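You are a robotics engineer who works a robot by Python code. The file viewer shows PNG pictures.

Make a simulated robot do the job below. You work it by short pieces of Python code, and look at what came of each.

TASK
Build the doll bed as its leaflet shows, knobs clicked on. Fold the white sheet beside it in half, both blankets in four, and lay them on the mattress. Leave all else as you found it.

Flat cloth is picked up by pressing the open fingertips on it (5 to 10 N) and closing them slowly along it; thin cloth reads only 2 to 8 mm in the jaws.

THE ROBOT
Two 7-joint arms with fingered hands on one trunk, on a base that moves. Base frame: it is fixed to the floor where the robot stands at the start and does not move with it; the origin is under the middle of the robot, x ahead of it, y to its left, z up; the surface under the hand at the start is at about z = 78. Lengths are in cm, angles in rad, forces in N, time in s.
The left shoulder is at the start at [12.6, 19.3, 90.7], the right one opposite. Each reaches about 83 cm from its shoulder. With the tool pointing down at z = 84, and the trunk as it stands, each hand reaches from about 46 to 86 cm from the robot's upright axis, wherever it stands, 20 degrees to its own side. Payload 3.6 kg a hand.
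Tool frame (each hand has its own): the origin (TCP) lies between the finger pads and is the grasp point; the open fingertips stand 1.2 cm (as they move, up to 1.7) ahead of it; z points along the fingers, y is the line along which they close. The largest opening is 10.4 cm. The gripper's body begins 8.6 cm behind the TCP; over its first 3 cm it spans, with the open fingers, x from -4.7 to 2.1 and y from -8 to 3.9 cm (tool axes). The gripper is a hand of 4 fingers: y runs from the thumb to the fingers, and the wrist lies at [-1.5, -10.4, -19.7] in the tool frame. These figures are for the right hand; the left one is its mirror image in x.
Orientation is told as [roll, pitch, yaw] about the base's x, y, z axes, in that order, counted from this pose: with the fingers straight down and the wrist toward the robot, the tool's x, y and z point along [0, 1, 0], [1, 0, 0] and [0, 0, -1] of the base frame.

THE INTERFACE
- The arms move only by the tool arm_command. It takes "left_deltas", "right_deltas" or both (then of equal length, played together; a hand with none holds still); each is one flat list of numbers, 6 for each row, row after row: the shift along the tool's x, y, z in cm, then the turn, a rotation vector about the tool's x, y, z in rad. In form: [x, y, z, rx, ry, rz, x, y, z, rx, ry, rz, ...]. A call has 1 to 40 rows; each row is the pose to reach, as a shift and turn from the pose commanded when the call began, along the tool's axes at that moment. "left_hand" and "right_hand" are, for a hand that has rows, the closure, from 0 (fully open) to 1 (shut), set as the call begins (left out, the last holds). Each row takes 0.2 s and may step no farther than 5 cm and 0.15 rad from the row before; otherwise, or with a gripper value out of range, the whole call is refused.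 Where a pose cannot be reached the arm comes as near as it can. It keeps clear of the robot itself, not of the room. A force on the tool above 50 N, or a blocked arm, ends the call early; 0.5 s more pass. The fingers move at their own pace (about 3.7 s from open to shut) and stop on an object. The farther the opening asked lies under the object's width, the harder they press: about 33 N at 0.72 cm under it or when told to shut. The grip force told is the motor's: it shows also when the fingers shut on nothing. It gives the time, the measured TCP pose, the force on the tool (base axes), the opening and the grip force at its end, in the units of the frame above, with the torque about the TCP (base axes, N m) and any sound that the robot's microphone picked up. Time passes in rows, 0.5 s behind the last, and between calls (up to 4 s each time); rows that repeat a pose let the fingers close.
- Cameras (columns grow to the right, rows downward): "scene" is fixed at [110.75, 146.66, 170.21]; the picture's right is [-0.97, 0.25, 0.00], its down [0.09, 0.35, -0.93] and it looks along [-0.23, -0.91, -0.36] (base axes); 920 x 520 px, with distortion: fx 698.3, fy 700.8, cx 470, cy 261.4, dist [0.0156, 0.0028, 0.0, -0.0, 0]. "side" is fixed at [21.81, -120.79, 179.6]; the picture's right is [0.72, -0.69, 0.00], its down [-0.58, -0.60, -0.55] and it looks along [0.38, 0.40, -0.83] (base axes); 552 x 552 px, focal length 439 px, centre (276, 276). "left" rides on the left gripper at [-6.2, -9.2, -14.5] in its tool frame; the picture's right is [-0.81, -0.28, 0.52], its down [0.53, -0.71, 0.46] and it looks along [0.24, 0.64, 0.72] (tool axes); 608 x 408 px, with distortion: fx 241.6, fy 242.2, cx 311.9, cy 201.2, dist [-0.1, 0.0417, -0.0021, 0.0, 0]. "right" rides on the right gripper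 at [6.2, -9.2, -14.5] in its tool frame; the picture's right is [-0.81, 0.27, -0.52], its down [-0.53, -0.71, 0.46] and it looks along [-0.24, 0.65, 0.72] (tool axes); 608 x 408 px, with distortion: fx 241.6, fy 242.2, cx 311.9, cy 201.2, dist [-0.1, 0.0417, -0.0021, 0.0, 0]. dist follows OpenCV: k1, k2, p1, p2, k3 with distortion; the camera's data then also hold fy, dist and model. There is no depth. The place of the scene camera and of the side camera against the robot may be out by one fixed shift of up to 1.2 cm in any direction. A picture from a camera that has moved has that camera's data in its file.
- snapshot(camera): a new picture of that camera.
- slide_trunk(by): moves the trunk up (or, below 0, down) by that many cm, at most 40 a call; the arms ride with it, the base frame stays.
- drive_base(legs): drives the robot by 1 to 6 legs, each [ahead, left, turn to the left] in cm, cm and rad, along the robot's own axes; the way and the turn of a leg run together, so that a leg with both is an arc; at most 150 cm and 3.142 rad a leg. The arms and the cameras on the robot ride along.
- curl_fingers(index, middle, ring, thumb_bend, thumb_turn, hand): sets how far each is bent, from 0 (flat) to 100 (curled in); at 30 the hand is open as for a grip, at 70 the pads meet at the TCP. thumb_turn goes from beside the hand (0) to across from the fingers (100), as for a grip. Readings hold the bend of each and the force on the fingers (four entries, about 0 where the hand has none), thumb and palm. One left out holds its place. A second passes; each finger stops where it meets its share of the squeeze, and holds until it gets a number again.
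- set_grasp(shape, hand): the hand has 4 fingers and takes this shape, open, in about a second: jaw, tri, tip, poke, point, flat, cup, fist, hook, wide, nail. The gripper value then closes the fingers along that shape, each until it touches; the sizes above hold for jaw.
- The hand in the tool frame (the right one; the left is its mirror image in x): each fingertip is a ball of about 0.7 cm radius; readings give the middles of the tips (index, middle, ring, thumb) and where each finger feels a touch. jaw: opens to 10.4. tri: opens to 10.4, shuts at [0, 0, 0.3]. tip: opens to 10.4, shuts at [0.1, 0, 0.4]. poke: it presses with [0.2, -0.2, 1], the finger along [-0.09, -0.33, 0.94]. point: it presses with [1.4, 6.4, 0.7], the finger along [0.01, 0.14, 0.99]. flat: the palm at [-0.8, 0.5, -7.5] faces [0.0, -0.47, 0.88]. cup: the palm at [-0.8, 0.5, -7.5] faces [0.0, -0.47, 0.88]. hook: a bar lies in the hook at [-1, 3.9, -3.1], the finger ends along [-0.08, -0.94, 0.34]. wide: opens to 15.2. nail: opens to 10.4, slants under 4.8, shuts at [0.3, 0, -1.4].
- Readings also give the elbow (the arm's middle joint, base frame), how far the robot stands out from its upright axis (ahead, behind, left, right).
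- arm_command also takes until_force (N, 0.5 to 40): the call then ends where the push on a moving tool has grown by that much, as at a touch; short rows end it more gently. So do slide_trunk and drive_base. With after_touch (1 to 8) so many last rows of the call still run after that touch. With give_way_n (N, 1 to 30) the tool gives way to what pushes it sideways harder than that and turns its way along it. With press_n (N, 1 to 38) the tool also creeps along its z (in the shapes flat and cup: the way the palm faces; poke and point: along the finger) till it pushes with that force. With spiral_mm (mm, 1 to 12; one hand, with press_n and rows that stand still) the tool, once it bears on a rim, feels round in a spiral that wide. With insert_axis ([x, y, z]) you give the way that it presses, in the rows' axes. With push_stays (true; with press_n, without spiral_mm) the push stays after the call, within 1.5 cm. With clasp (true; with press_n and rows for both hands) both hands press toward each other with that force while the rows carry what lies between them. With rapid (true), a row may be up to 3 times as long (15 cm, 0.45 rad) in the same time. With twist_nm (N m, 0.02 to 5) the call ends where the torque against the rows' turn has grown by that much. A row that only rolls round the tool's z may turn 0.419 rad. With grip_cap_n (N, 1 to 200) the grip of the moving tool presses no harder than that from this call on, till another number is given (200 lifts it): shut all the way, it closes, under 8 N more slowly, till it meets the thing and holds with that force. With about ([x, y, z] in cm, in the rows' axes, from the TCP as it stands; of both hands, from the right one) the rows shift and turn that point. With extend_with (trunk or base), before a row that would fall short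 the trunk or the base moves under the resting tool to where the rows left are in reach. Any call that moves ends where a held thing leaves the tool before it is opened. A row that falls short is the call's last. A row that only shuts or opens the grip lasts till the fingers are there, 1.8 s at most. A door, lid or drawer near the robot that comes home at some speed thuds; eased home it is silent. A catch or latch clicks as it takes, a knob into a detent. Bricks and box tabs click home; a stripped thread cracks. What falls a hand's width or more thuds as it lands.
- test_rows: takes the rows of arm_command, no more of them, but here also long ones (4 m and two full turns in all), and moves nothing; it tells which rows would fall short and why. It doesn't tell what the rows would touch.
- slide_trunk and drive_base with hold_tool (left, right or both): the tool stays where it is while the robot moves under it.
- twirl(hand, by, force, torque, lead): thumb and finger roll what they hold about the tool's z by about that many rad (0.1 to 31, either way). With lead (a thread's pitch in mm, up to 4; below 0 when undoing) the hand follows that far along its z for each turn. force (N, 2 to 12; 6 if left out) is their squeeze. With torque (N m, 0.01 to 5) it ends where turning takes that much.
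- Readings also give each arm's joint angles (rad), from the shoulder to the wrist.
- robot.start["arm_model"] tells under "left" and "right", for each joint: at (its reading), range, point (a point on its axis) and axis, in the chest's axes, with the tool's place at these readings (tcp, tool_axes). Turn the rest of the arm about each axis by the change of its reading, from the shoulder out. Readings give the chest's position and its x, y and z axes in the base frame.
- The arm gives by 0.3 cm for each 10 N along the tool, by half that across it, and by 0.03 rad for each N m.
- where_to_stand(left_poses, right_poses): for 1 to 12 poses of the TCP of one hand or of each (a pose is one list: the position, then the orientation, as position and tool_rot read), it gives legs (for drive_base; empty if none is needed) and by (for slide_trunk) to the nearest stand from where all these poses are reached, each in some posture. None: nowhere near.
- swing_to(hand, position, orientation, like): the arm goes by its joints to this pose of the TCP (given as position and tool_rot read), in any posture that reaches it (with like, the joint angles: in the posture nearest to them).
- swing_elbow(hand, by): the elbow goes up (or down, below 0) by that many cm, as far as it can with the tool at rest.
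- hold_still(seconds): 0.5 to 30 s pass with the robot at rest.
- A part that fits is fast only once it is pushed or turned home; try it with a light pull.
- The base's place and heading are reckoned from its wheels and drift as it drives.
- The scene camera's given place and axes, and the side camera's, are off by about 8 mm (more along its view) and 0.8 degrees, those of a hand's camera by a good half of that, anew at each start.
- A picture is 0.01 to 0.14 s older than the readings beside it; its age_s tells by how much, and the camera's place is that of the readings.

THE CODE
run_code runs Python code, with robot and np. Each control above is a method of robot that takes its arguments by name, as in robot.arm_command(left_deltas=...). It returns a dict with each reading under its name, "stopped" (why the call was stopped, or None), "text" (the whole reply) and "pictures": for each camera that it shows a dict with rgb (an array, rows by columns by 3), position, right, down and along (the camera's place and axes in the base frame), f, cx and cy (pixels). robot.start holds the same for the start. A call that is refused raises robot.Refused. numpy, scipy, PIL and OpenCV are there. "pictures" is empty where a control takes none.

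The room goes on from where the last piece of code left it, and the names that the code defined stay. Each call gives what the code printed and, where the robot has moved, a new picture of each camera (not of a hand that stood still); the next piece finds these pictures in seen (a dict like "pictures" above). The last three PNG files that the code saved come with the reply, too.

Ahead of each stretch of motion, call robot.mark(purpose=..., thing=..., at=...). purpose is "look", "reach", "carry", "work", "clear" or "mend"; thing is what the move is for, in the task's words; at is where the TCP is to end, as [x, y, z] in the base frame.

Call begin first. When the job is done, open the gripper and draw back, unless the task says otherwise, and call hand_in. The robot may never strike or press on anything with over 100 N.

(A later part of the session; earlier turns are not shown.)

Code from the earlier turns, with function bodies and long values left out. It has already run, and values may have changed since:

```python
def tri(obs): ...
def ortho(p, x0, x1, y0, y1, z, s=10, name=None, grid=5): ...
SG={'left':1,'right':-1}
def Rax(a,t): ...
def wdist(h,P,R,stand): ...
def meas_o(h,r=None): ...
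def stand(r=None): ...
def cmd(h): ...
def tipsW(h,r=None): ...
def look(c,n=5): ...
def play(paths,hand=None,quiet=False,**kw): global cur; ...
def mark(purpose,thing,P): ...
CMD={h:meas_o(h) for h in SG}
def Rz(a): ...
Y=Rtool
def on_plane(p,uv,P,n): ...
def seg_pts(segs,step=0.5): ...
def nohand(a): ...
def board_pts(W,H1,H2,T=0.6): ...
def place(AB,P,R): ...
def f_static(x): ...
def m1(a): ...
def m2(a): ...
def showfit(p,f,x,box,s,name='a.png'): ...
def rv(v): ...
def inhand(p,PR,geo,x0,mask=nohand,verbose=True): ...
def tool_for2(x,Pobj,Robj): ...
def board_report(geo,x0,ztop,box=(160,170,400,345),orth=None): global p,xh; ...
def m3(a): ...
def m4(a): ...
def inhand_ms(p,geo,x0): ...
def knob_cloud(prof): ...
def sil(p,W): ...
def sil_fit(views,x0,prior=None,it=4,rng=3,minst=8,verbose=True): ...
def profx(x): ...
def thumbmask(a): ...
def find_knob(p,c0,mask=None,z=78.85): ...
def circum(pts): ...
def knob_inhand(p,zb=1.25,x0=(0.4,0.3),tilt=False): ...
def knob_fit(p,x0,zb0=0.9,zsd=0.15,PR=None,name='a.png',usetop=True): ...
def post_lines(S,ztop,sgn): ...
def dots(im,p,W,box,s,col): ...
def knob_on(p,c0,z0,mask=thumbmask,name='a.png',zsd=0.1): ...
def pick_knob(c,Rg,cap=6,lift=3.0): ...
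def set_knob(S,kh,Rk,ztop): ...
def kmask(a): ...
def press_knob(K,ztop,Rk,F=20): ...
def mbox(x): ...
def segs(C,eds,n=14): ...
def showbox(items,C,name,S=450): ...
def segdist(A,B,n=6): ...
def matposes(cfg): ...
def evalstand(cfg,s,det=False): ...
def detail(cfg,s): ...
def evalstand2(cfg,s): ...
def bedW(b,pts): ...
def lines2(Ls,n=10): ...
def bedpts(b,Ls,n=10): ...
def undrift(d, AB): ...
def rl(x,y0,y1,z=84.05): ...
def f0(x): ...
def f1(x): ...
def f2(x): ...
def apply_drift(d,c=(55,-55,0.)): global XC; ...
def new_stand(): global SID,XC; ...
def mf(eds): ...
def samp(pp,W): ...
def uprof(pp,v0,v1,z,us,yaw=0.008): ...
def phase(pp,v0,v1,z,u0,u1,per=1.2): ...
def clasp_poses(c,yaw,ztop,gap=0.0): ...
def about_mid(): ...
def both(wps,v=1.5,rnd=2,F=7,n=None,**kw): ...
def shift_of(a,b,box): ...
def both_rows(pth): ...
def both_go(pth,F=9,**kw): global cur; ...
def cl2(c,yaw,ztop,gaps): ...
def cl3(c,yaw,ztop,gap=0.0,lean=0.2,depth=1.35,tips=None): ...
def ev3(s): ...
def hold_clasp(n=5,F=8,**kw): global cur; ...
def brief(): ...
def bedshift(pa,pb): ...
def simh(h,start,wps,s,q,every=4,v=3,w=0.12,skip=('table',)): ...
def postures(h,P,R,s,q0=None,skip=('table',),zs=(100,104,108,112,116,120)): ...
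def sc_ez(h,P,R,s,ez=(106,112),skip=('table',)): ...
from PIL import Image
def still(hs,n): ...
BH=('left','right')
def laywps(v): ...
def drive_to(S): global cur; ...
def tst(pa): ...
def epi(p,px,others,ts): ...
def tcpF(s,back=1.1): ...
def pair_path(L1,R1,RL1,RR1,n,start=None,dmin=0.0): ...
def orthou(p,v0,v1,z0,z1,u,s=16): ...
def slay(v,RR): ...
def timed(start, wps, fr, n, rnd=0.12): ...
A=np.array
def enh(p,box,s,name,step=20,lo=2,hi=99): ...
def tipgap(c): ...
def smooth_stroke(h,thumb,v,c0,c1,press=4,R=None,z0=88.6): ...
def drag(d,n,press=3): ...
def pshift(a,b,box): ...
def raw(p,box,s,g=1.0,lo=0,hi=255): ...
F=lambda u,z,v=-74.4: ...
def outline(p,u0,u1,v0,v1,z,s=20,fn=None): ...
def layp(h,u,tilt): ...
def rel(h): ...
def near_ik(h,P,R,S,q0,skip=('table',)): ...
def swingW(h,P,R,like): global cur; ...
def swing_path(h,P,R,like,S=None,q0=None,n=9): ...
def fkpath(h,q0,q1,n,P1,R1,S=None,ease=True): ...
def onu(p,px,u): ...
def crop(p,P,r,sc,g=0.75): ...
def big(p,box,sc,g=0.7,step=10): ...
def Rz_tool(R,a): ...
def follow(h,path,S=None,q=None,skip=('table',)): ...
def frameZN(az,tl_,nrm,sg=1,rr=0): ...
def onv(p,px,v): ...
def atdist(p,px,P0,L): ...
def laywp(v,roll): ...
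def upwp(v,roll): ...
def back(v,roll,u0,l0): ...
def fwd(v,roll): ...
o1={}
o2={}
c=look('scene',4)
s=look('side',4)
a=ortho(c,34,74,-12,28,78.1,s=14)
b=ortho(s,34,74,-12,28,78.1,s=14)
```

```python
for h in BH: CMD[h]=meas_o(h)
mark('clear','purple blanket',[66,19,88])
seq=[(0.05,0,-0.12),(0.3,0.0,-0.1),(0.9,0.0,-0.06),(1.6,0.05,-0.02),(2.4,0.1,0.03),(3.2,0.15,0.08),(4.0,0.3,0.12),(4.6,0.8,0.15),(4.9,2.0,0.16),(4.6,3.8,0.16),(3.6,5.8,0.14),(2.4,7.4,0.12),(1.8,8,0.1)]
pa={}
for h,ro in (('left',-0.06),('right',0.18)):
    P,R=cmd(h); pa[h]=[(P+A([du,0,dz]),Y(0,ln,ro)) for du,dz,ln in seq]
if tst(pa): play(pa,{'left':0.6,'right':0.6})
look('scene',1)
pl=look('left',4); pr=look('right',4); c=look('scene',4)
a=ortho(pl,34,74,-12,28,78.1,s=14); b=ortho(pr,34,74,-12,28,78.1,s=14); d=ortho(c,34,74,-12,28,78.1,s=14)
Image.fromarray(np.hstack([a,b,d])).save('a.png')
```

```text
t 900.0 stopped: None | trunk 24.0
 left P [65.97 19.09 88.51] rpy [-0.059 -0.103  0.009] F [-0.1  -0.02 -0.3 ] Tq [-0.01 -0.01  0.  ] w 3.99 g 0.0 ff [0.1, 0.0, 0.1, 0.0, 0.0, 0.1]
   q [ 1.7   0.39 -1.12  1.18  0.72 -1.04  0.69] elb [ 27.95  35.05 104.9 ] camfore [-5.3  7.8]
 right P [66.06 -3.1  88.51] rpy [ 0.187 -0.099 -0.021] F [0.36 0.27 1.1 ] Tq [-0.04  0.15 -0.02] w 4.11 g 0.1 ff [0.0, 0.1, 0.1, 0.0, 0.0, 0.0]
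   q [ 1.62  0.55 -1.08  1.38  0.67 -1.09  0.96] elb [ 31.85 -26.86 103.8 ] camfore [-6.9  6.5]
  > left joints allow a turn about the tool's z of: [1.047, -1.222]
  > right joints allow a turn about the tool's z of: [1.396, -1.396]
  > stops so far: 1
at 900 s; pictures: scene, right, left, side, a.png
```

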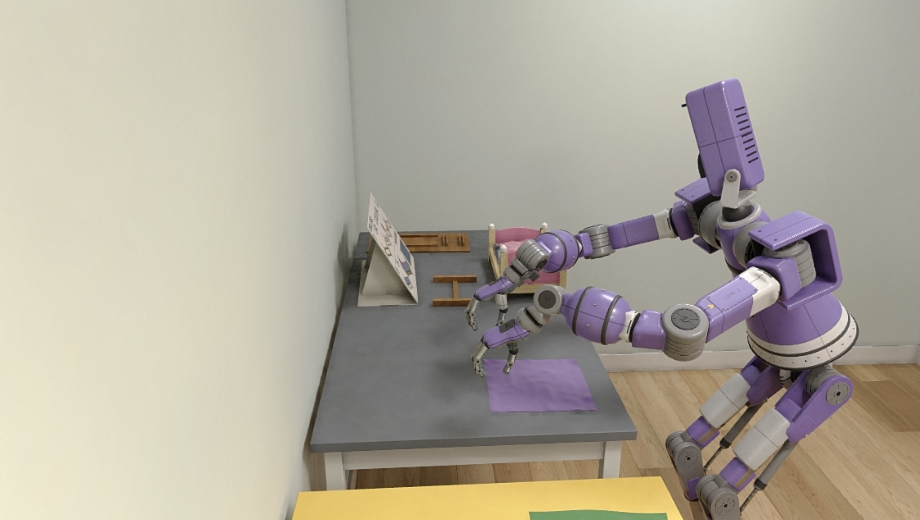

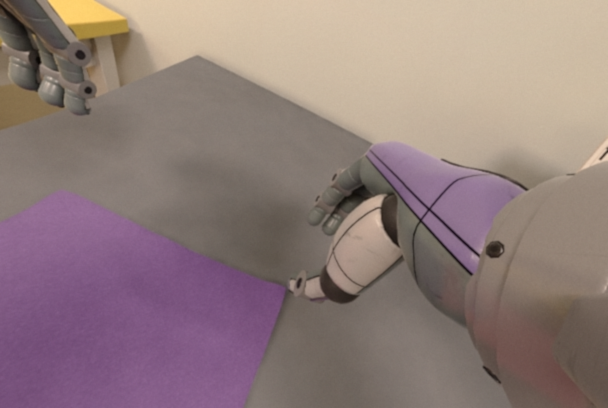

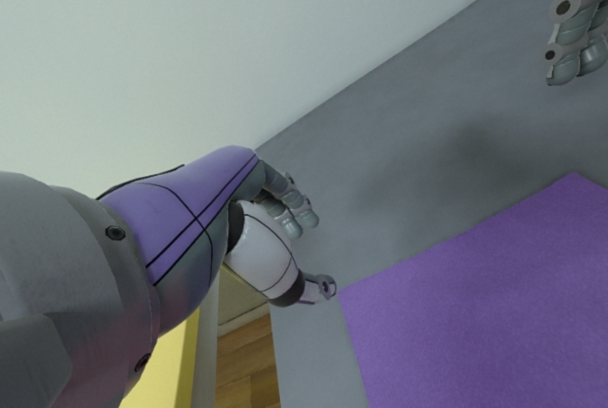

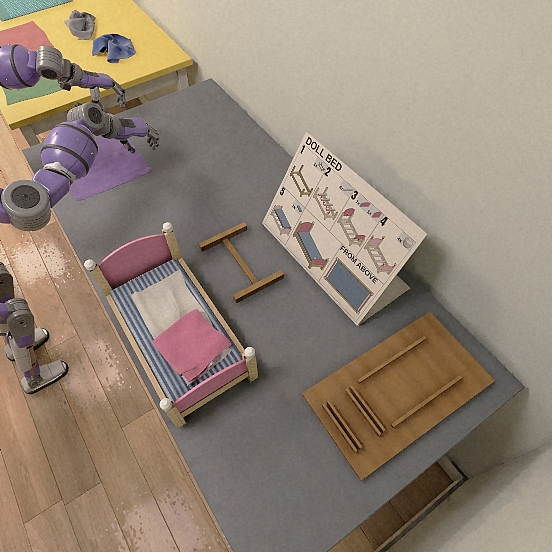

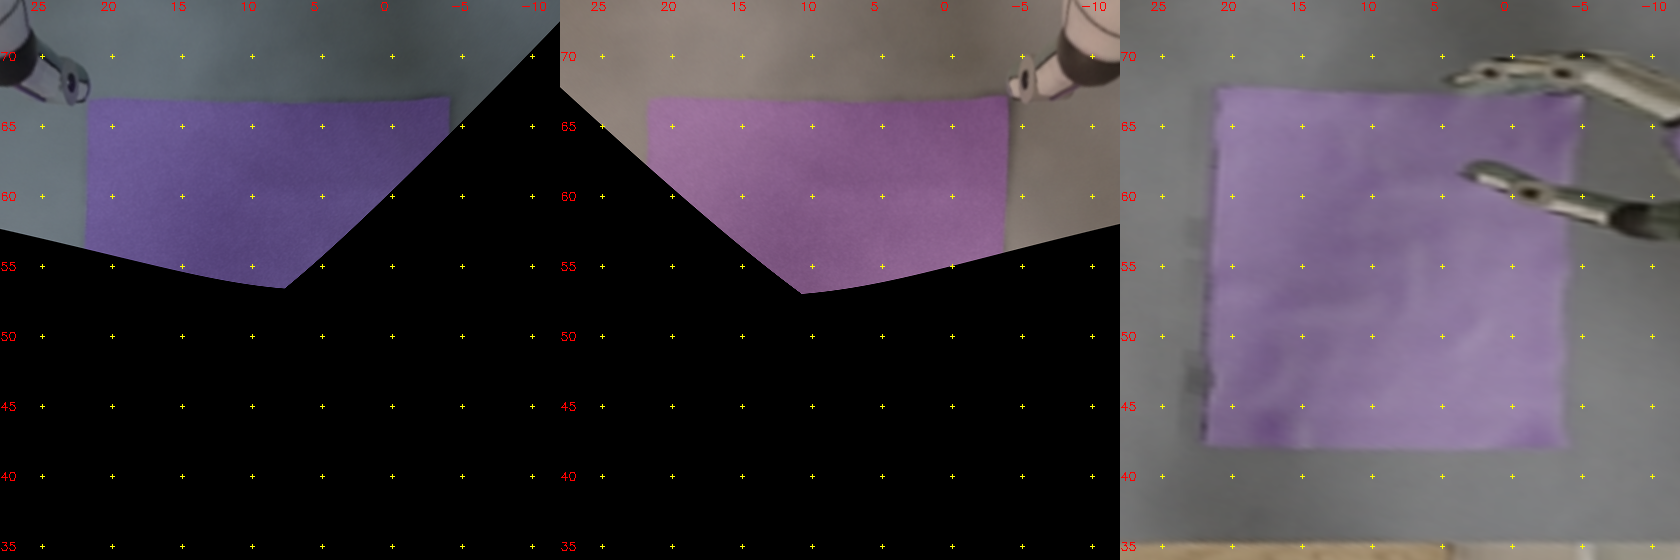

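```python
for h in BH: CMD[h]=meas_o(h)
ang=-0.015
RL=Y(-np.pi/2+ang); RR=Rax([0,1,0],-0.07)@Y(np.pi/2+ang); print(RR[:,2])
PN=A([45.4,9.1,79.5]); PF=A([61.4,8.9,79.5])
n=20
pl_=timed(cmd('left'),[(A([54,16,88.]),Y(-0.7,0.05)),(PN+A([0.3,0.5,4]),RL),(PN,RL)],[0.4,0.8,1],n)
pr_=timed(cmd('right'),[(A([62.5,1,88.]),Y(0.7,0.1)),(PF+A([-0.2,-0.6,4]),RR),(PF,RR)],[0.4,0.8,1],n)
print(follow('left',pl_),follow('right',pr_),wdist('right',PF,RR,stand()))
mark('reach','purple blanket',PN)
if tst({'left':pl_,'right':pr_}):
    play({'left':pl_,'right':pr_})
    for h in BH: print(tipsW(h))
pl=look('left',4); pr=look('right',4)
a=ortho(pl,34,74,-12,28,78.1,s=14); b=ortho(pr,34,74,-12,28,78.1,s=14)
Image.fromarray(np.hstack([a,b])).save('a.png')
```

```text
[ 0.07  0.   -1.  ]
{'room': np.float64(46.70130848745774), 'slf': np.float64(8.536367422457575), 'mg': np.float64(0.7575705396727903), 'tot': np.float64(4.0851885998484985), 'md': np.float64(0.1468802403461642), 'q': array([ 1.43,  0.46, -1.12,  1.43,  1.52, -1.21, -0.94]), 'elb': array([23.88, 36.85, 99.32])} None 60.535485573682806
t 904.5 stopped: None | trunk 24.0
 left P [45.35  9.08 79.58] rpy [-0.004 -0.002 -1.59 ] F [-0.48 -0.18 -0.6 ] Tq [-0.02 -0.03  0.03] w 3.99 g 0.0 ff [0.0, 0.1, 0.1, 0.1, 0.0, 0.0]
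   q [ 1.53  0.5  -1.23  1.45  1.59 -1.15 -0.93] elb [ 24.56  37.72 100.8 ] camfore [4.8 8.2]
 right P [61.31  8.84 79.49] rpy [-0.072  0.002  1.559] F [0.28 0.15 1.4 ] Tq [-0.09  0.05  0.01] w 4.11 g 0.1 ff [0.0, 0.0, 0.0, 0.1, 0.1, 0.0]
   q [ 1.74  0.   -1.08  0.33  1.63 -1.13 -1.39] elb [ 34.39 -10.01 105.9 ] camfore [5.1 7.9]
  > left joints allow a turn about the tool's z of: [1.745, -2.618]
  > right joints allow a turn about the tool's z of: [1.222, 0.0]
  > stops so far: 1
[[44.7   6.32 79.09]
 [46.42  6.26 79.18]
 [48.07  6.23 79.56]
 [45.42 11.93 79.26]]
[[60.78 11.67 79.06]
 [62.48 11.57 79.18]
 [64.   11.7  79.7 ]
 [61.27  5.99 79.17]]
at 904 s; pictures: scene, right, left, side, a.png
```

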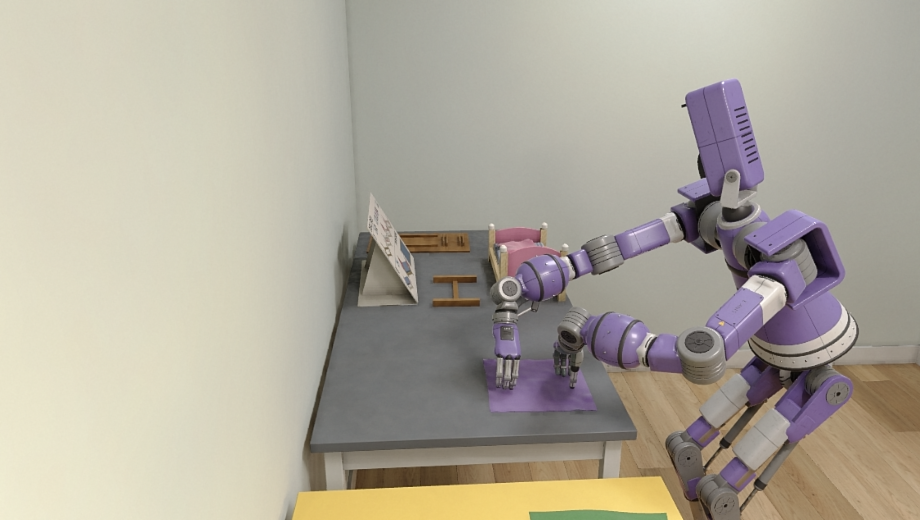

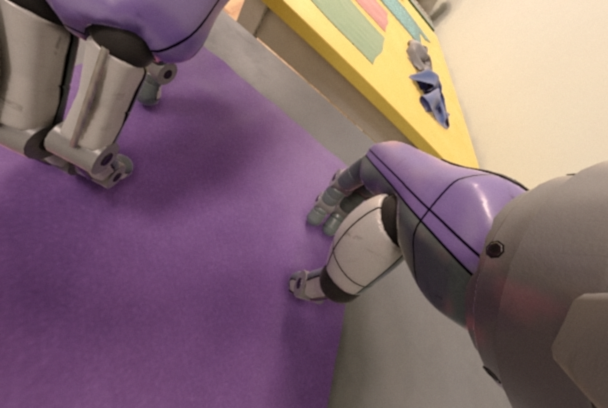

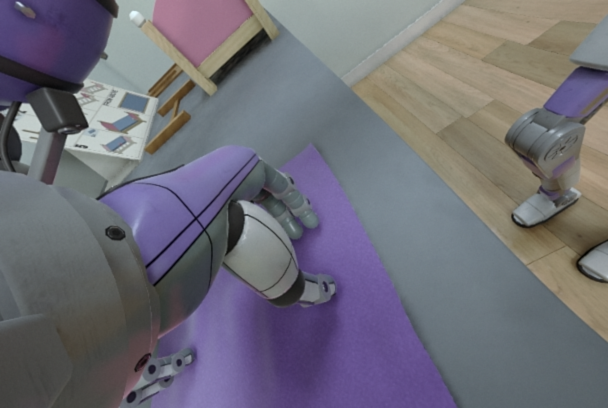

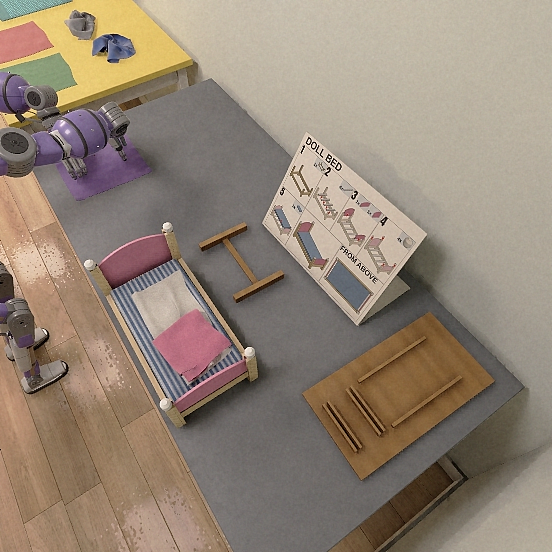

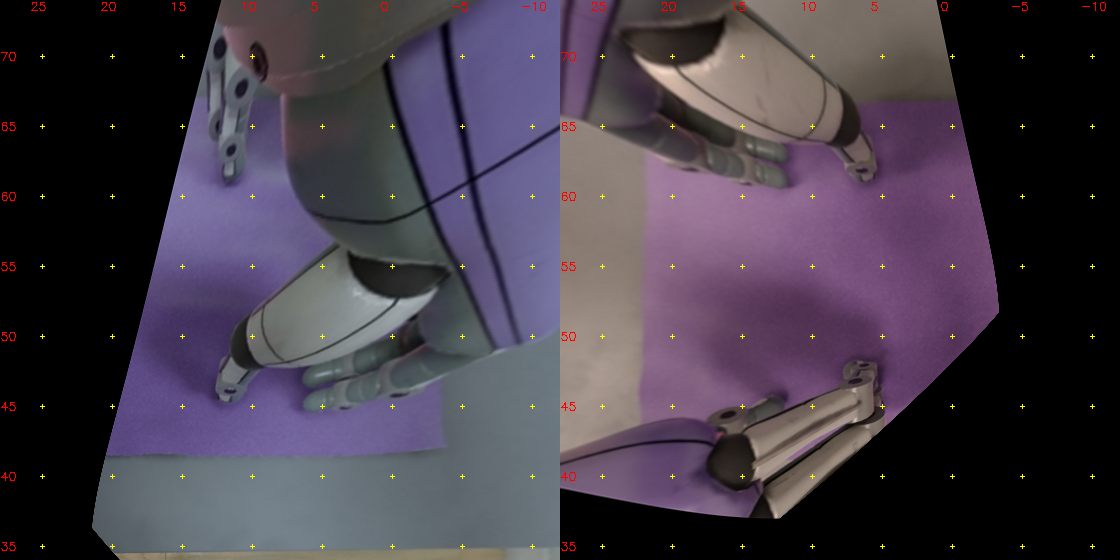

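```python
mark('work','purple blanket',[45.4,9.35,79.2])
RL2=Rz(-np.pi/2+ang)@Y(0,-0.003); RR2=Rax([0,1,0],-0.085)@Rz(np.pi/2+ang)@Y(0,-0.003)
PN=A([45.4,9.4,79.25]); PF=A([61.3,9.0,79.25])
play({'left':[(PN,RL2)]*6,'right':[(PF,RR2)]*6},press_n=6)
for h in BH: print(tipsW(h))
```

```text
t 906.0 stopped: None | trunk 24.0
 left P [45.36  9.31 79.21] rpy [ 0.    -0.009 -1.59 ] F [-0.97 -0.27  7.2 ] Tq [-0.08 -0.    0.03] w 4.29 g 0.0 ff [0.0, 0.0, 0.1, 0.0, 0.0, 0.0]
   q [ 1.52  0.5  -1.22  1.44  1.6  -1.14 -0.95] elb [ 24.44  37.81 100.5 ] camfore [4.8 8.2]
 right P [61.24  9.09 79.29] rpy [-0.084  0.002  1.559] F [0.48 0.18 6.3 ] Tq [ 0.08  0.03 -0.03] w 4.11 g 0.1 ff [3.8, 0.0, 0.1, 0.0, 0.0, 0.1]
   q [ 1.73  0.01 -1.09  0.37  1.62 -1.12 -1.37] elb [ 34.26 -10.43 105.4 ] camfore [5. 8.]
  > left_mean force: [-1.2, -0.03, 5.94]
  > right_mean force: [0.48, 0.17, 5.36]
  > right_touch: [[1.03, 2.84, 1.13], -, -, -]
  > left joints allow a turn about the tool's z of: [1.745, -2.443]
  > right joints allow a turn about the tool's z of: [1.222, 0.0]
  > stops so far: 1
[[44.7   6.55 78.73]
 [46.26  6.45 78.81]
 [48.07  6.46 79.23]
 [45.42 12.16 78.87]]
[[60.75 11.77 78.84]
 [62.41 11.82 78.99]
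 [63.92 11.95 79.53]
 [61.2   6.24 78.97]]
at 906 s; pictures: scene, left, side
```

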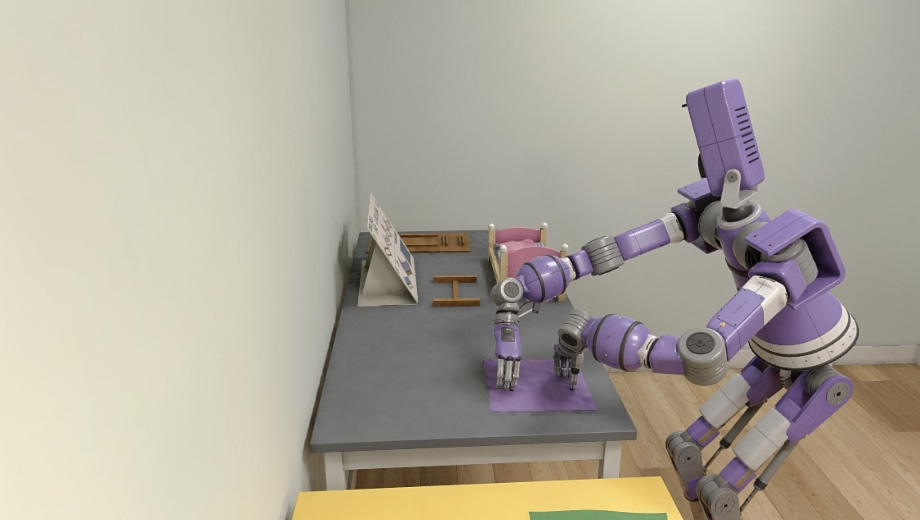

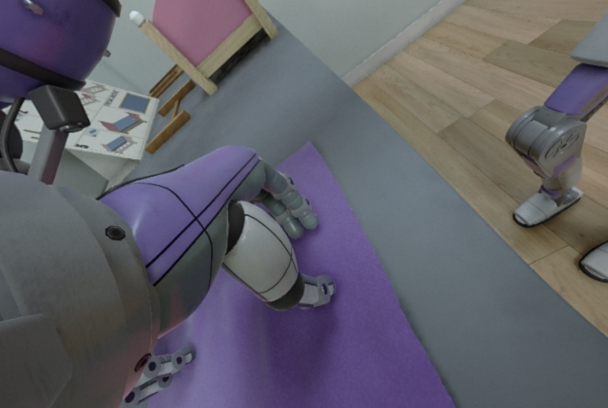

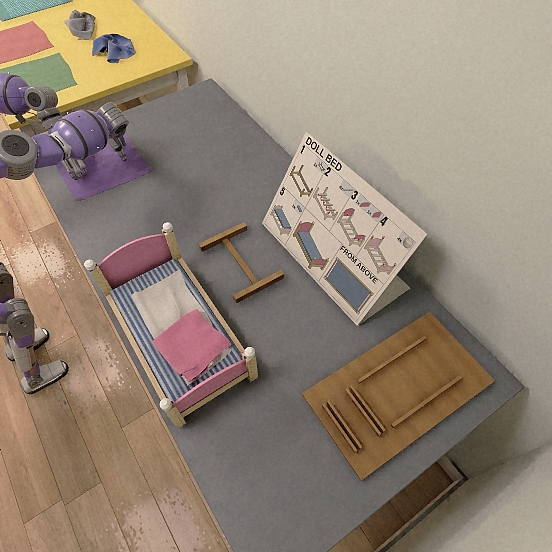

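```python
RR2=Rax([0,1,0],-0.078)@Rz(np.pi/2+ang)@Y(0,0.008)
play({'left':[(cmd('left')[0]-A([0,0,0.1]),RL2)]*12,'right':[(cmd('right')[0]-A([0,0,0.1]),RR2)]*12},{'left':1,'right':1},press_n=6.5,grip_cap_n=10)
for h in BH: print(tipsW(h))
pl=look('left',5); pr=look('right',5); c=look('scene',4)
Image.fromarray(np.hstack([big(pl,(270,170,400,300),6,step=20),big(pr,(90,100,350,360),3,step=20)])).save('a.png')
a=ortho(pl,34,72,-8,26,78.1,s=14); b=ortho(pr,34,72,-8,26,78.1,s=14); d=ortho(c,34,72,-8,26,78.1,s=14)
Image.fromarray(np.hstack([a,b,d])).save('b.png')
```

```text
t 908.6 stopped: None | trunk 24.0
 left P [45.41  9.32 79.3 ] rpy [ 0.     0.01  -1.585] F [ 0.09 -0.49  5.7 ] Tq [-0.01 -0.04  0.03] w 0.00 g 9.5 ff [0.0, 0.1, 0.0, 0.1, 0.0, 0.0]
   q [ 1.53  0.49 -1.23  1.45  1.58 -1.15 -0.93] elb [ 24.57  37.63 100.7 ] camfore [4.8 8.2]
 right P [61.3   9.02 79.37] rpy [-0.08  -0.007  1.557] F [ 0.25 -0.26  6.9 ] Tq [-0.08  0.05  0.02] w 0.00 g 10.0 ff [0.1, 0.0, 0.0, 0.0, 0.1, 0.0]
   q [ 1.74  0.01 -1.07  0.35  1.63 -1.12 -1.38] elb [ 34.33 -10.22 105.6 ] camfore [5. 8.]
  > left_mean force: [-0.61, -1.39, 6.72]
  > right_mean force: [0.06, 0.59, 7.24]
  > left joints allow a turn about the tool's z of: [1.745, -2.618]
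  > right joints allow a turn about the tool's z of: [1.222, 0.0]
  > stops so far: 1
[[44.65  8.83 78.77]
 [46.51  8.83 78.92]
 [48.16  9.24 79.3 ]
 [45.55 10.14 78.96]]
[[60.52  9.51 78.78]
 [62.34  9.2  78.94]
 [64.15  8.94 79.57]
 [61.18  8.23 78.82]]
at 909 s; pictures: scene, right, left, side, a.png, b.png
```

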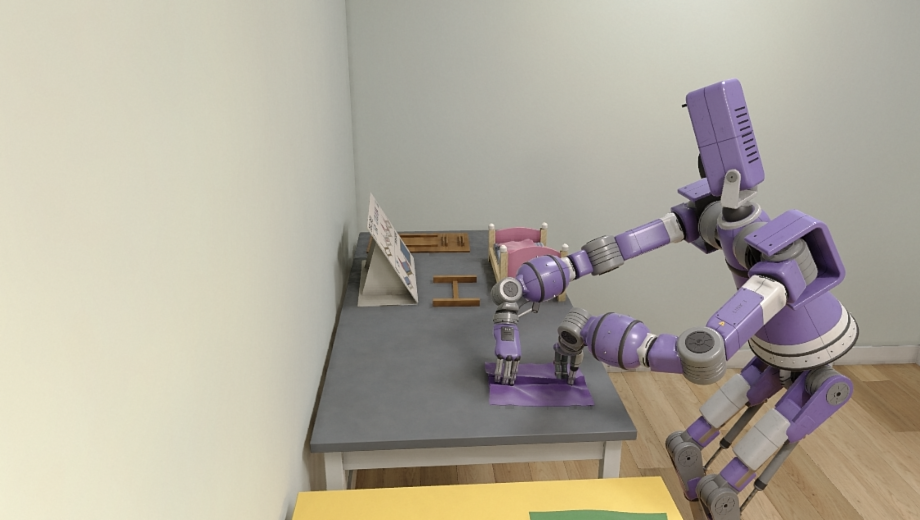

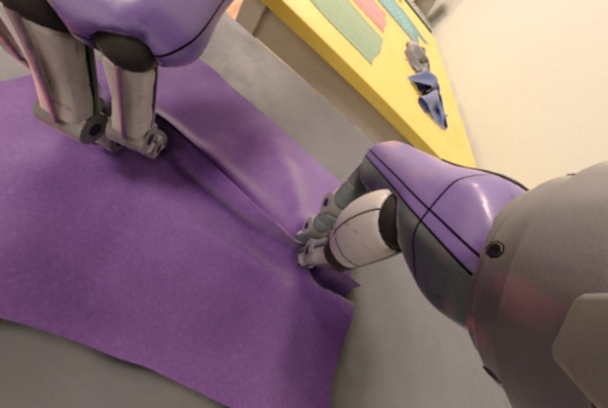

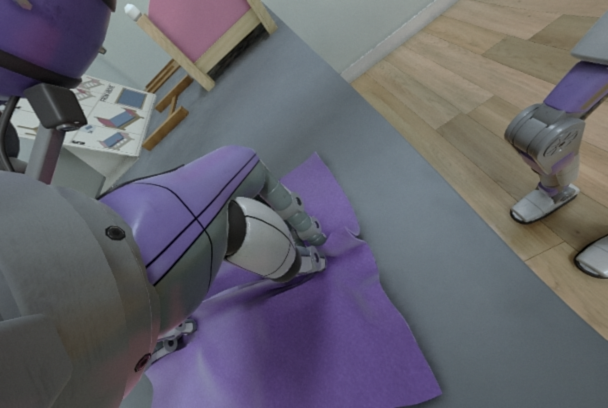

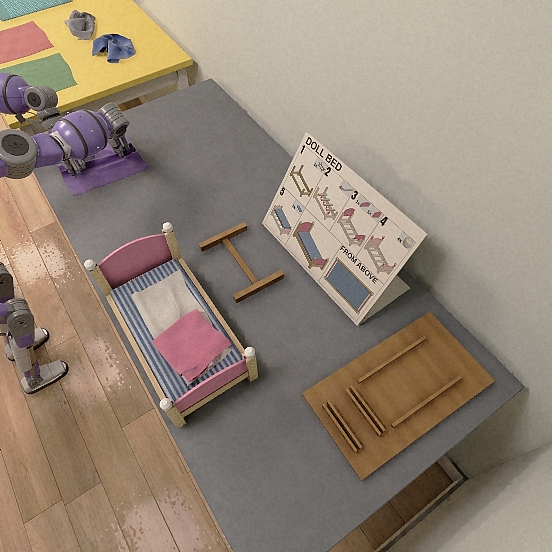

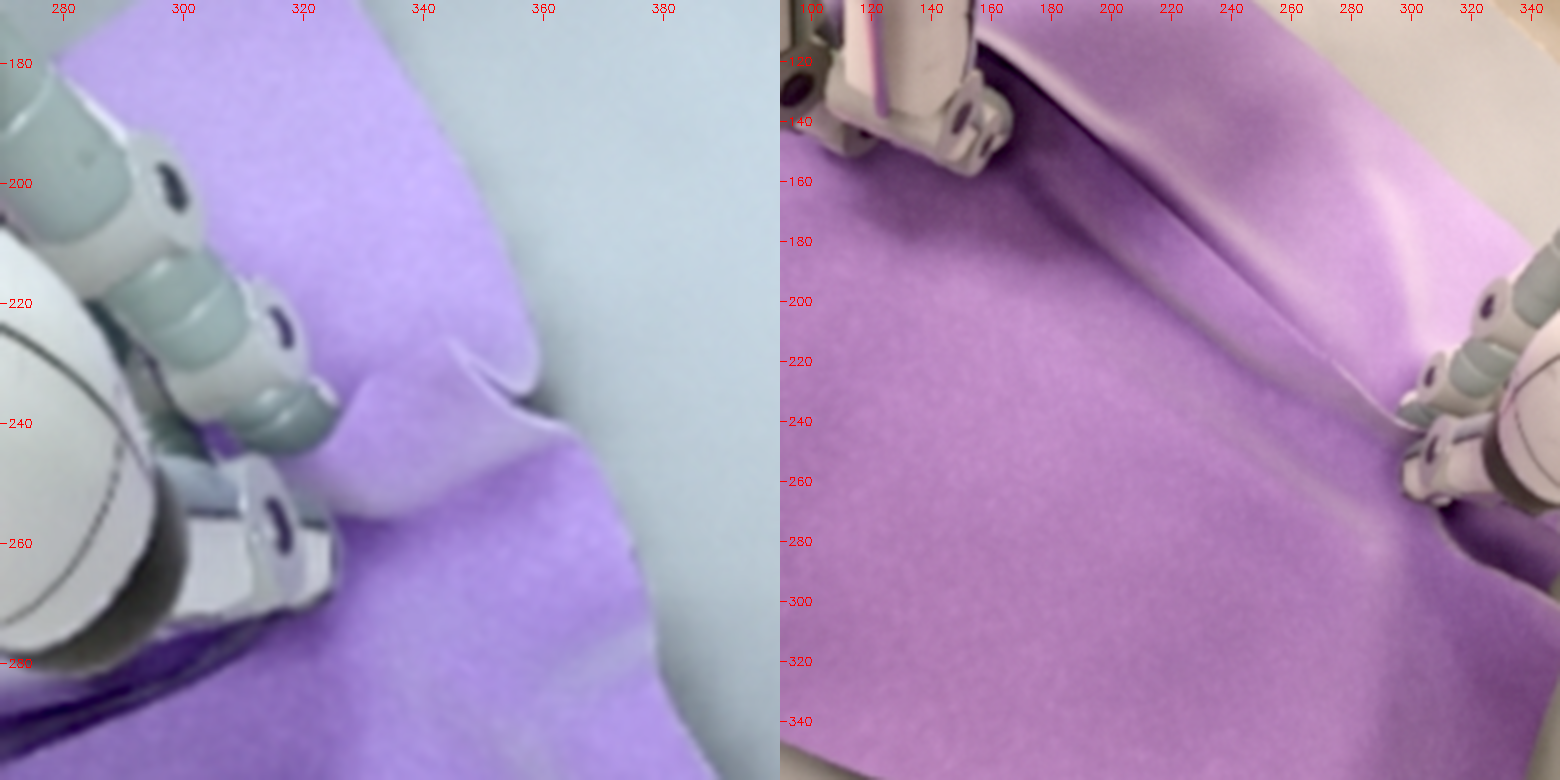

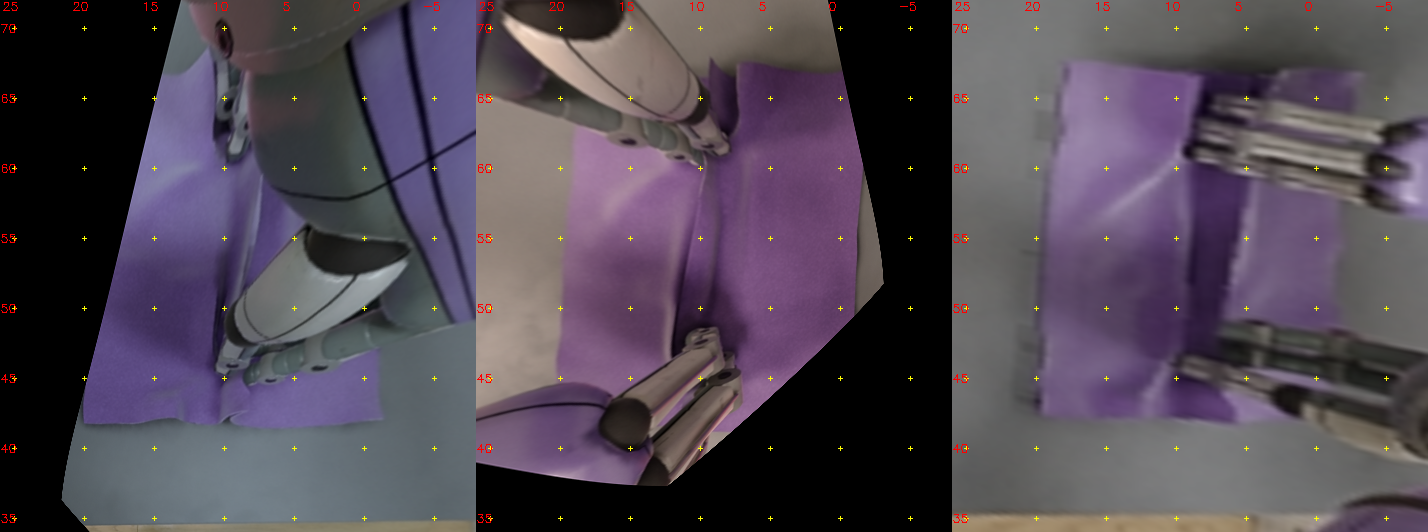

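```python
f=ortho(pl,30,40,0,16,77.95,s=20,grid=0).astype(float); prof=(f[...,0]-f[...,2]).mean(1); k=np.argmax(np.diff(prof)); print('edge u',40-(k+1)/20)
for h in BH: CMD[h]=meas_o(h)
L0,_=cmd('left'); R0,_=cmd('right'); D=np.linalg.norm(R0-L0); print(D)
L1=A([35.3,4.0,93.8]); R1=L1+A([D,0,0])
RL=Y(-np.pi/2); RR=Rax([0,1,0],-0.078)@Y(np.pi/2)
n=16
pl_=timed(cmd('left'),[(L0+A([0,0,3]),cmd('left')[1]),(L0*0.6+L1*0.4+A([0,0,5.3]),RL),(L1,RL)],[0.25,0.65,1],n)
pr_=timed(cmd('right'),[(R0+A([0,0,3]),cmd('right')[1]),(R0*0.6+R1*0.4+A([0,0,5.3]),RR),(R1,RR)],[0.25,0.65,1],n)
if tst({'left':pl_,'right':pr_}): play({'left':pl_,'right':pr_})
look('scene',2)
pl=look('left',3); pr=look('right',3); c=look('scene',5); s=look('side',5)
Image.fromarray(np.hstack([big(c,(510,295,650,375),7),big(s,(20,120,120,200),7)])).save('a.png')
Image.fromarray(np.hstack([big(pl,(160,190,420,390),3,step=20),big(pr,(40,120,360,320),3,step=20)])).save('b.png')
```

```text
edge u 34.55
15.902411766772989
t 912.3 stopped: None | trunk 23.9
 left P [35.37  4.08 93.44] rpy [ 0.     0.005 -1.576] F [-0.15 -0.33 -0.6 ] Tq [-0.01 -0.01  0.01] w 0.00 g 9.6 ff [0.0, 0.1, 0.0, 0.0, 0.1, 0.1]
   q [ 1.7   0.56 -1.17  2.02  1.54 -1.26 -0.32] elb [ 25.52  39.81 105.4 ] camfore [2.8 9.1]
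 right P [51.12  4.03 93.52] rpy [-0.08   0.002  1.569] F [-0.02  0.1   0.9 ] Tq [-0.03  0.02 -0.01] w 0.00 g 10.3 ff [0.1, 0.1, 0.0, 0.0, 0.0, 0.1]
   q [ 1.73  0.58 -1.08  1.55  1.57 -1.27 -0.65] elb [ 32.59 -27.65 106.5 ] camfore [4.6 8.3]
  > left joints allow a turn about the tool's z of: [1.92, -2.793]
  > right joints allow a turn about the tool's z of: [1.222, -2.269]
  > stops so far: 1
at 914 s; pictures: scene, right, left, side, a.png, b.png
```

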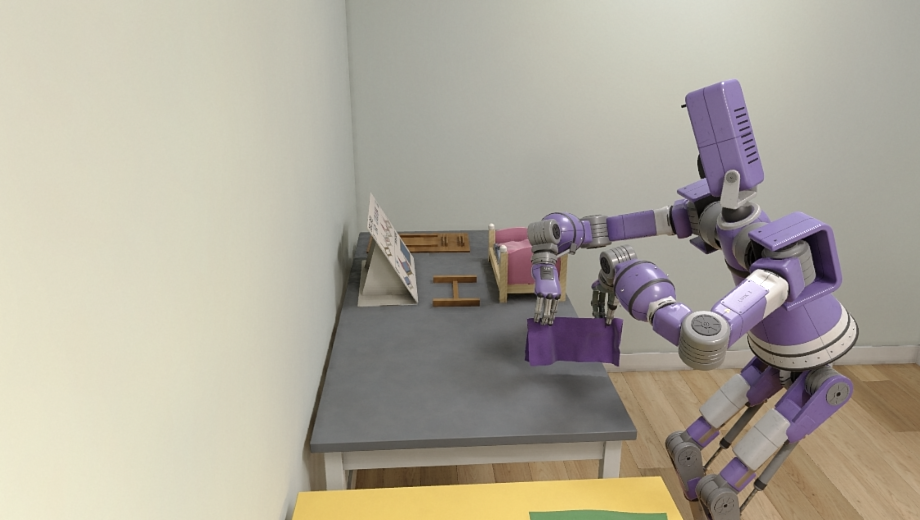

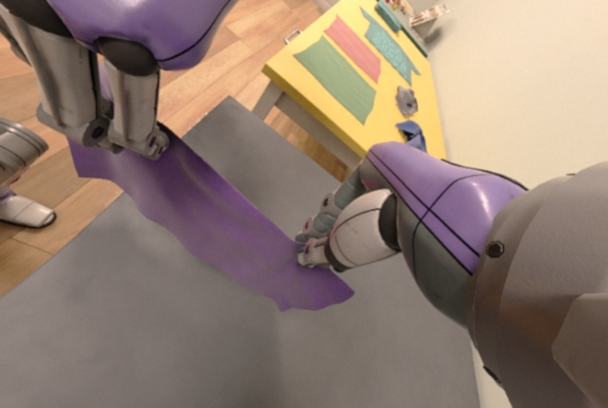

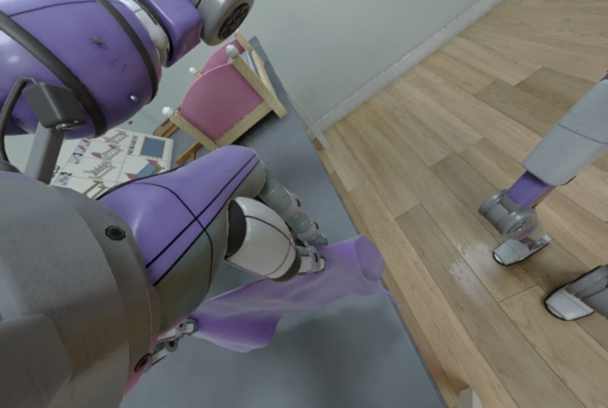

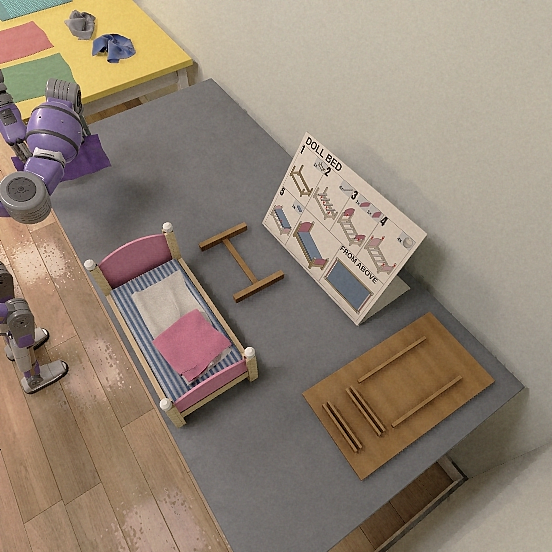

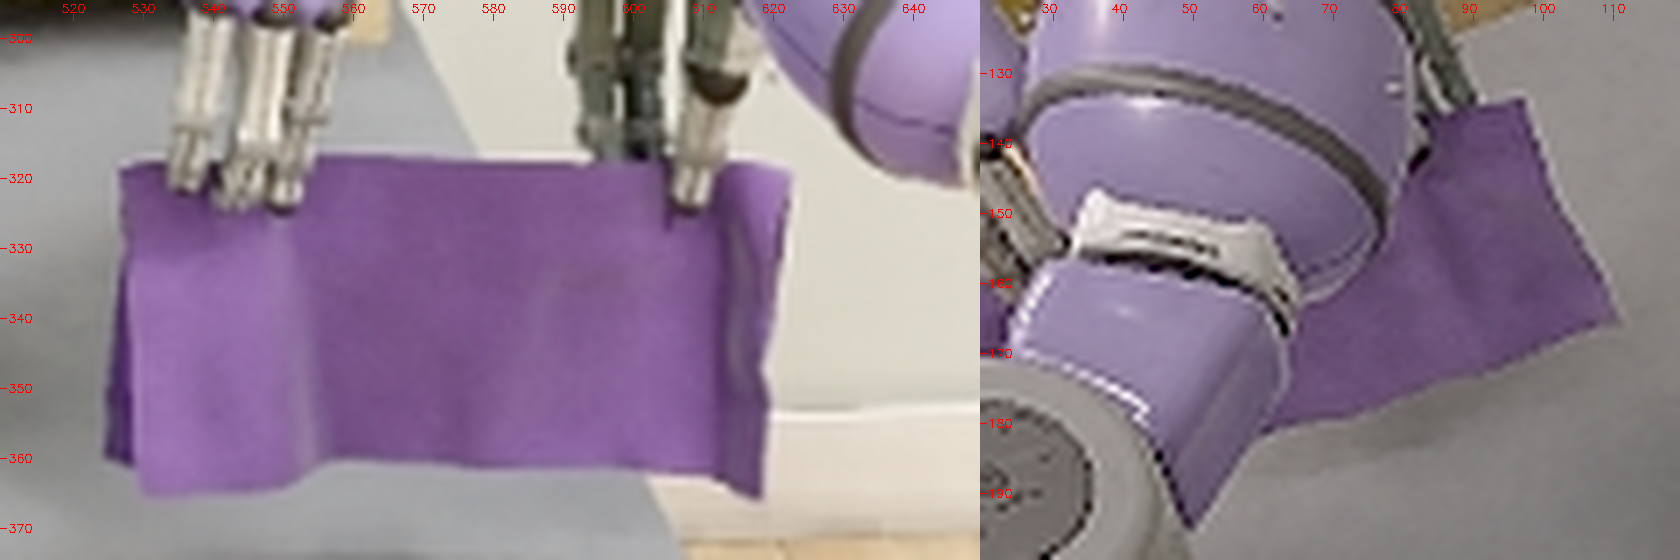

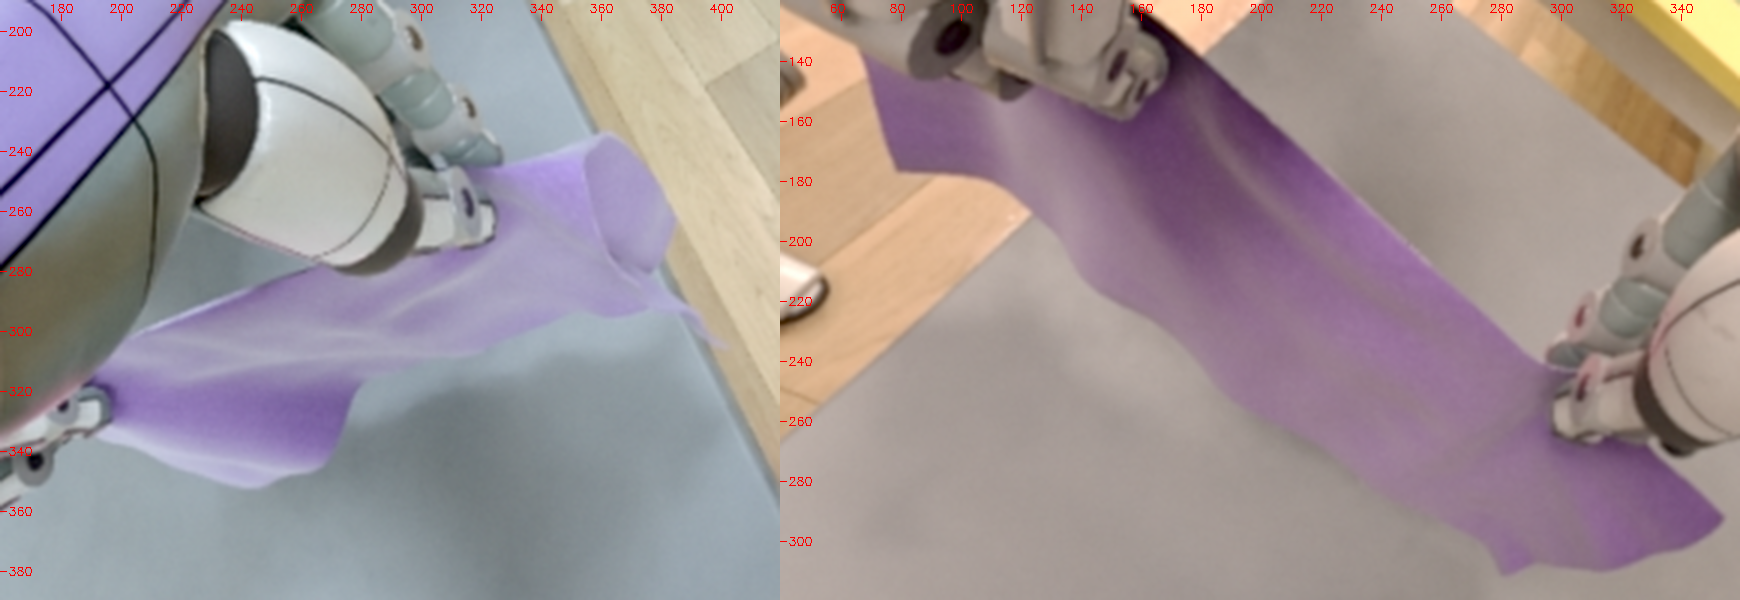

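```python
print('+v near',tri([(c,(618.5,366)),(pl,(402,306))]))
print('+v far',tri([(c,(529.5,365.5)),(pl,(243,352))]))
print('-v far',tri([(c,(524.5,360)),(s,(110.5,165.5)),(pr,(281,311))]))
print('-v near',tri([(s,(50,195)),(pr,(79,177))]))
print('fold far',tri([(c,(526.5,318.5)),(s,(97.3,133.7)),(pr,(354,293))]))
print('fold near',tri([(c,(622.3,319)),(pl,(362,234))]))
print('+v mid',tri([(c,(557,360.3)),(pl,(280,318))]), tri([(c,(548,364.5)),(pl,(267,343))]))
```

```text
+v near (array([33.16,  8.15, 81.82]), [array([0.8, 0.3]), array([-2.1, -0.1])])
+v far (array([55.74,  5.01, 80.87]), [array([0.7, 0.9]), array([-1.9, -0.6])])
-v far (array([56.57,  2.26, 81.26]), [array([1., 0.]), array([0.4, 0.4]), array([2. , 0.1])])
-v near (array([34.42,  2.46, 81.61]), [array([-8.6, -1.7]), array([14.6, 24. ])])
fold far (array([56.57,  2.76, 93.35]), [array([0.7, 0.5]), array([0. , 0.4]), array([3.4, 1.1])])
fold near (array([31.91,  4.67, 93.24]), [array([1.6, 0.9]), array([-6.3, -0.5])])
+v mid (array([48.24,  3.21, 81.24]), [array([0.5, 0.5]), array([-1.3, -0.4])]) (array([51.01,  5.41, 81.29]), [array([0.6, 0.6]), array([-1.6, -0.5])])
at 914 s; pictures: none, as the robot has not moved
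```

```python
for h in BH: CMD[h]=meas_o(h)
def layp2(h,u,tilt):
    yaw=-SG[h]*np.pi/2; B=np.eye(3) if h=='left' else Rax([0,1,0],-0.078)
    Rf=lambda t: Rax([1,0,0],-t)@B@Y(yaw)
    return [(A([u,5.0,91.2]),Rf(0)),(A([u,9.3,89.5]),Rf(tilt*0.2)),(A([u,14.3,85.0]),Rf(tilt*0.6)),(A([u,18.2,81.5]),Rf(tilt)),(A([u,20.3,80.4]),Rf(tilt))]
fr=[0.16,0.36,0.64,0.87,1]; n=20
pl_=timed(cmd('left'),layp2('left',34.6,0.25),fr,n,rnd=0.1)
pr_=timed(cmd('right'),layp2('right',34.6+D,0.12),fr,n,rnd=0.1)
print(follow('left',pl_),follow('right',pr_))
if tst({'left':pl_,'right':pr_}): play({'left':pl_,'right':pr_})
look('scene',1)
pl=look('left',4); pr=look('right',3); c=look('scene',4); s=look('side',4)
a=ortho(pr,28,64,0,30,78.5,s=16); b=ortho(s,28,64,0,30,78.5,s=16)
Image.fromarray(np.hstack([a,b])).save('a.png')
Image.fromarray(np.hstack([big(c,(510,360,650,430),7),big(pl,(280,160,400,280),4,step=20)[np.linspace(0,479,490).astype(int)]])).save('b.png')
```

```text
{'room': np.float64(47.07657320505149), 'slf': np.float64(10.340434748403707), 'mg': np.float64(0.45402342912772076), 'tot': np.float64(3.351478868420407), 'md': np.float64(0.09637741138892952), 'q': array([ 1.47,  1.07, -1.42,  1.82,  2.13, -0.88, -1.36]), 'elb': array([ 12.95,  50.24, 105.76])} {'room': np.float64(12.19032975156642), 'slf': np.float64(4.751047484386392), 'mg': np.float64(0.3767681975619009), 'tot': np.float64(2.3343568946347877), 'md': np.float64(0.05096543684367916), 'q': array([ 1.49, -0.02, -1.  ,  1.02,  1.06, -1.23, -0.71]), 'elb': array([31.44, -9.48, 99.84])}
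t 918.0 stopped: None | trunk 24.0
 left P [34.44 20.21 80.42] rpy [-0.002 -0.251 -1.565] F [-0.03 -0.41 -0.5 ] Tq [-0.03 -0.02  0.04] w 0.00 g 10.4 ff [0.1, 0.1, 0.0, 0.0, 0.0, 0.0]
   q [ 1.2   1.03 -1.02  1.83  1.95 -1.02 -1.26] elb [ 11.05  49.35 101.8 ] camfore [4.2 8.5]
 right P [50.4  20.28 80.4 ] rpy [-0.075  0.113  1.575] F [-0.03  0.2   1.  ] Tq [-0.07  0.03  0.  ] w 0.00 g 10.0 ff [0.0, 0.0, 0.0, 0.1, 0.1, 0.0]
   q [ 1.65  0.04 -1.27  1.03  1.3  -1.09 -0.64] elb [ 33.36 -11.09 102.7 ] camfore [3.3 8.9]
  > left joints allow a turn about the tool's z of: [2.443, -0.698]
  > right joints allow a turn about the tool's z of: [1.571, -0.349]
  > stops so far: 1
at 918 s; pictures: scene, right, left, side, a.png, b.png
```

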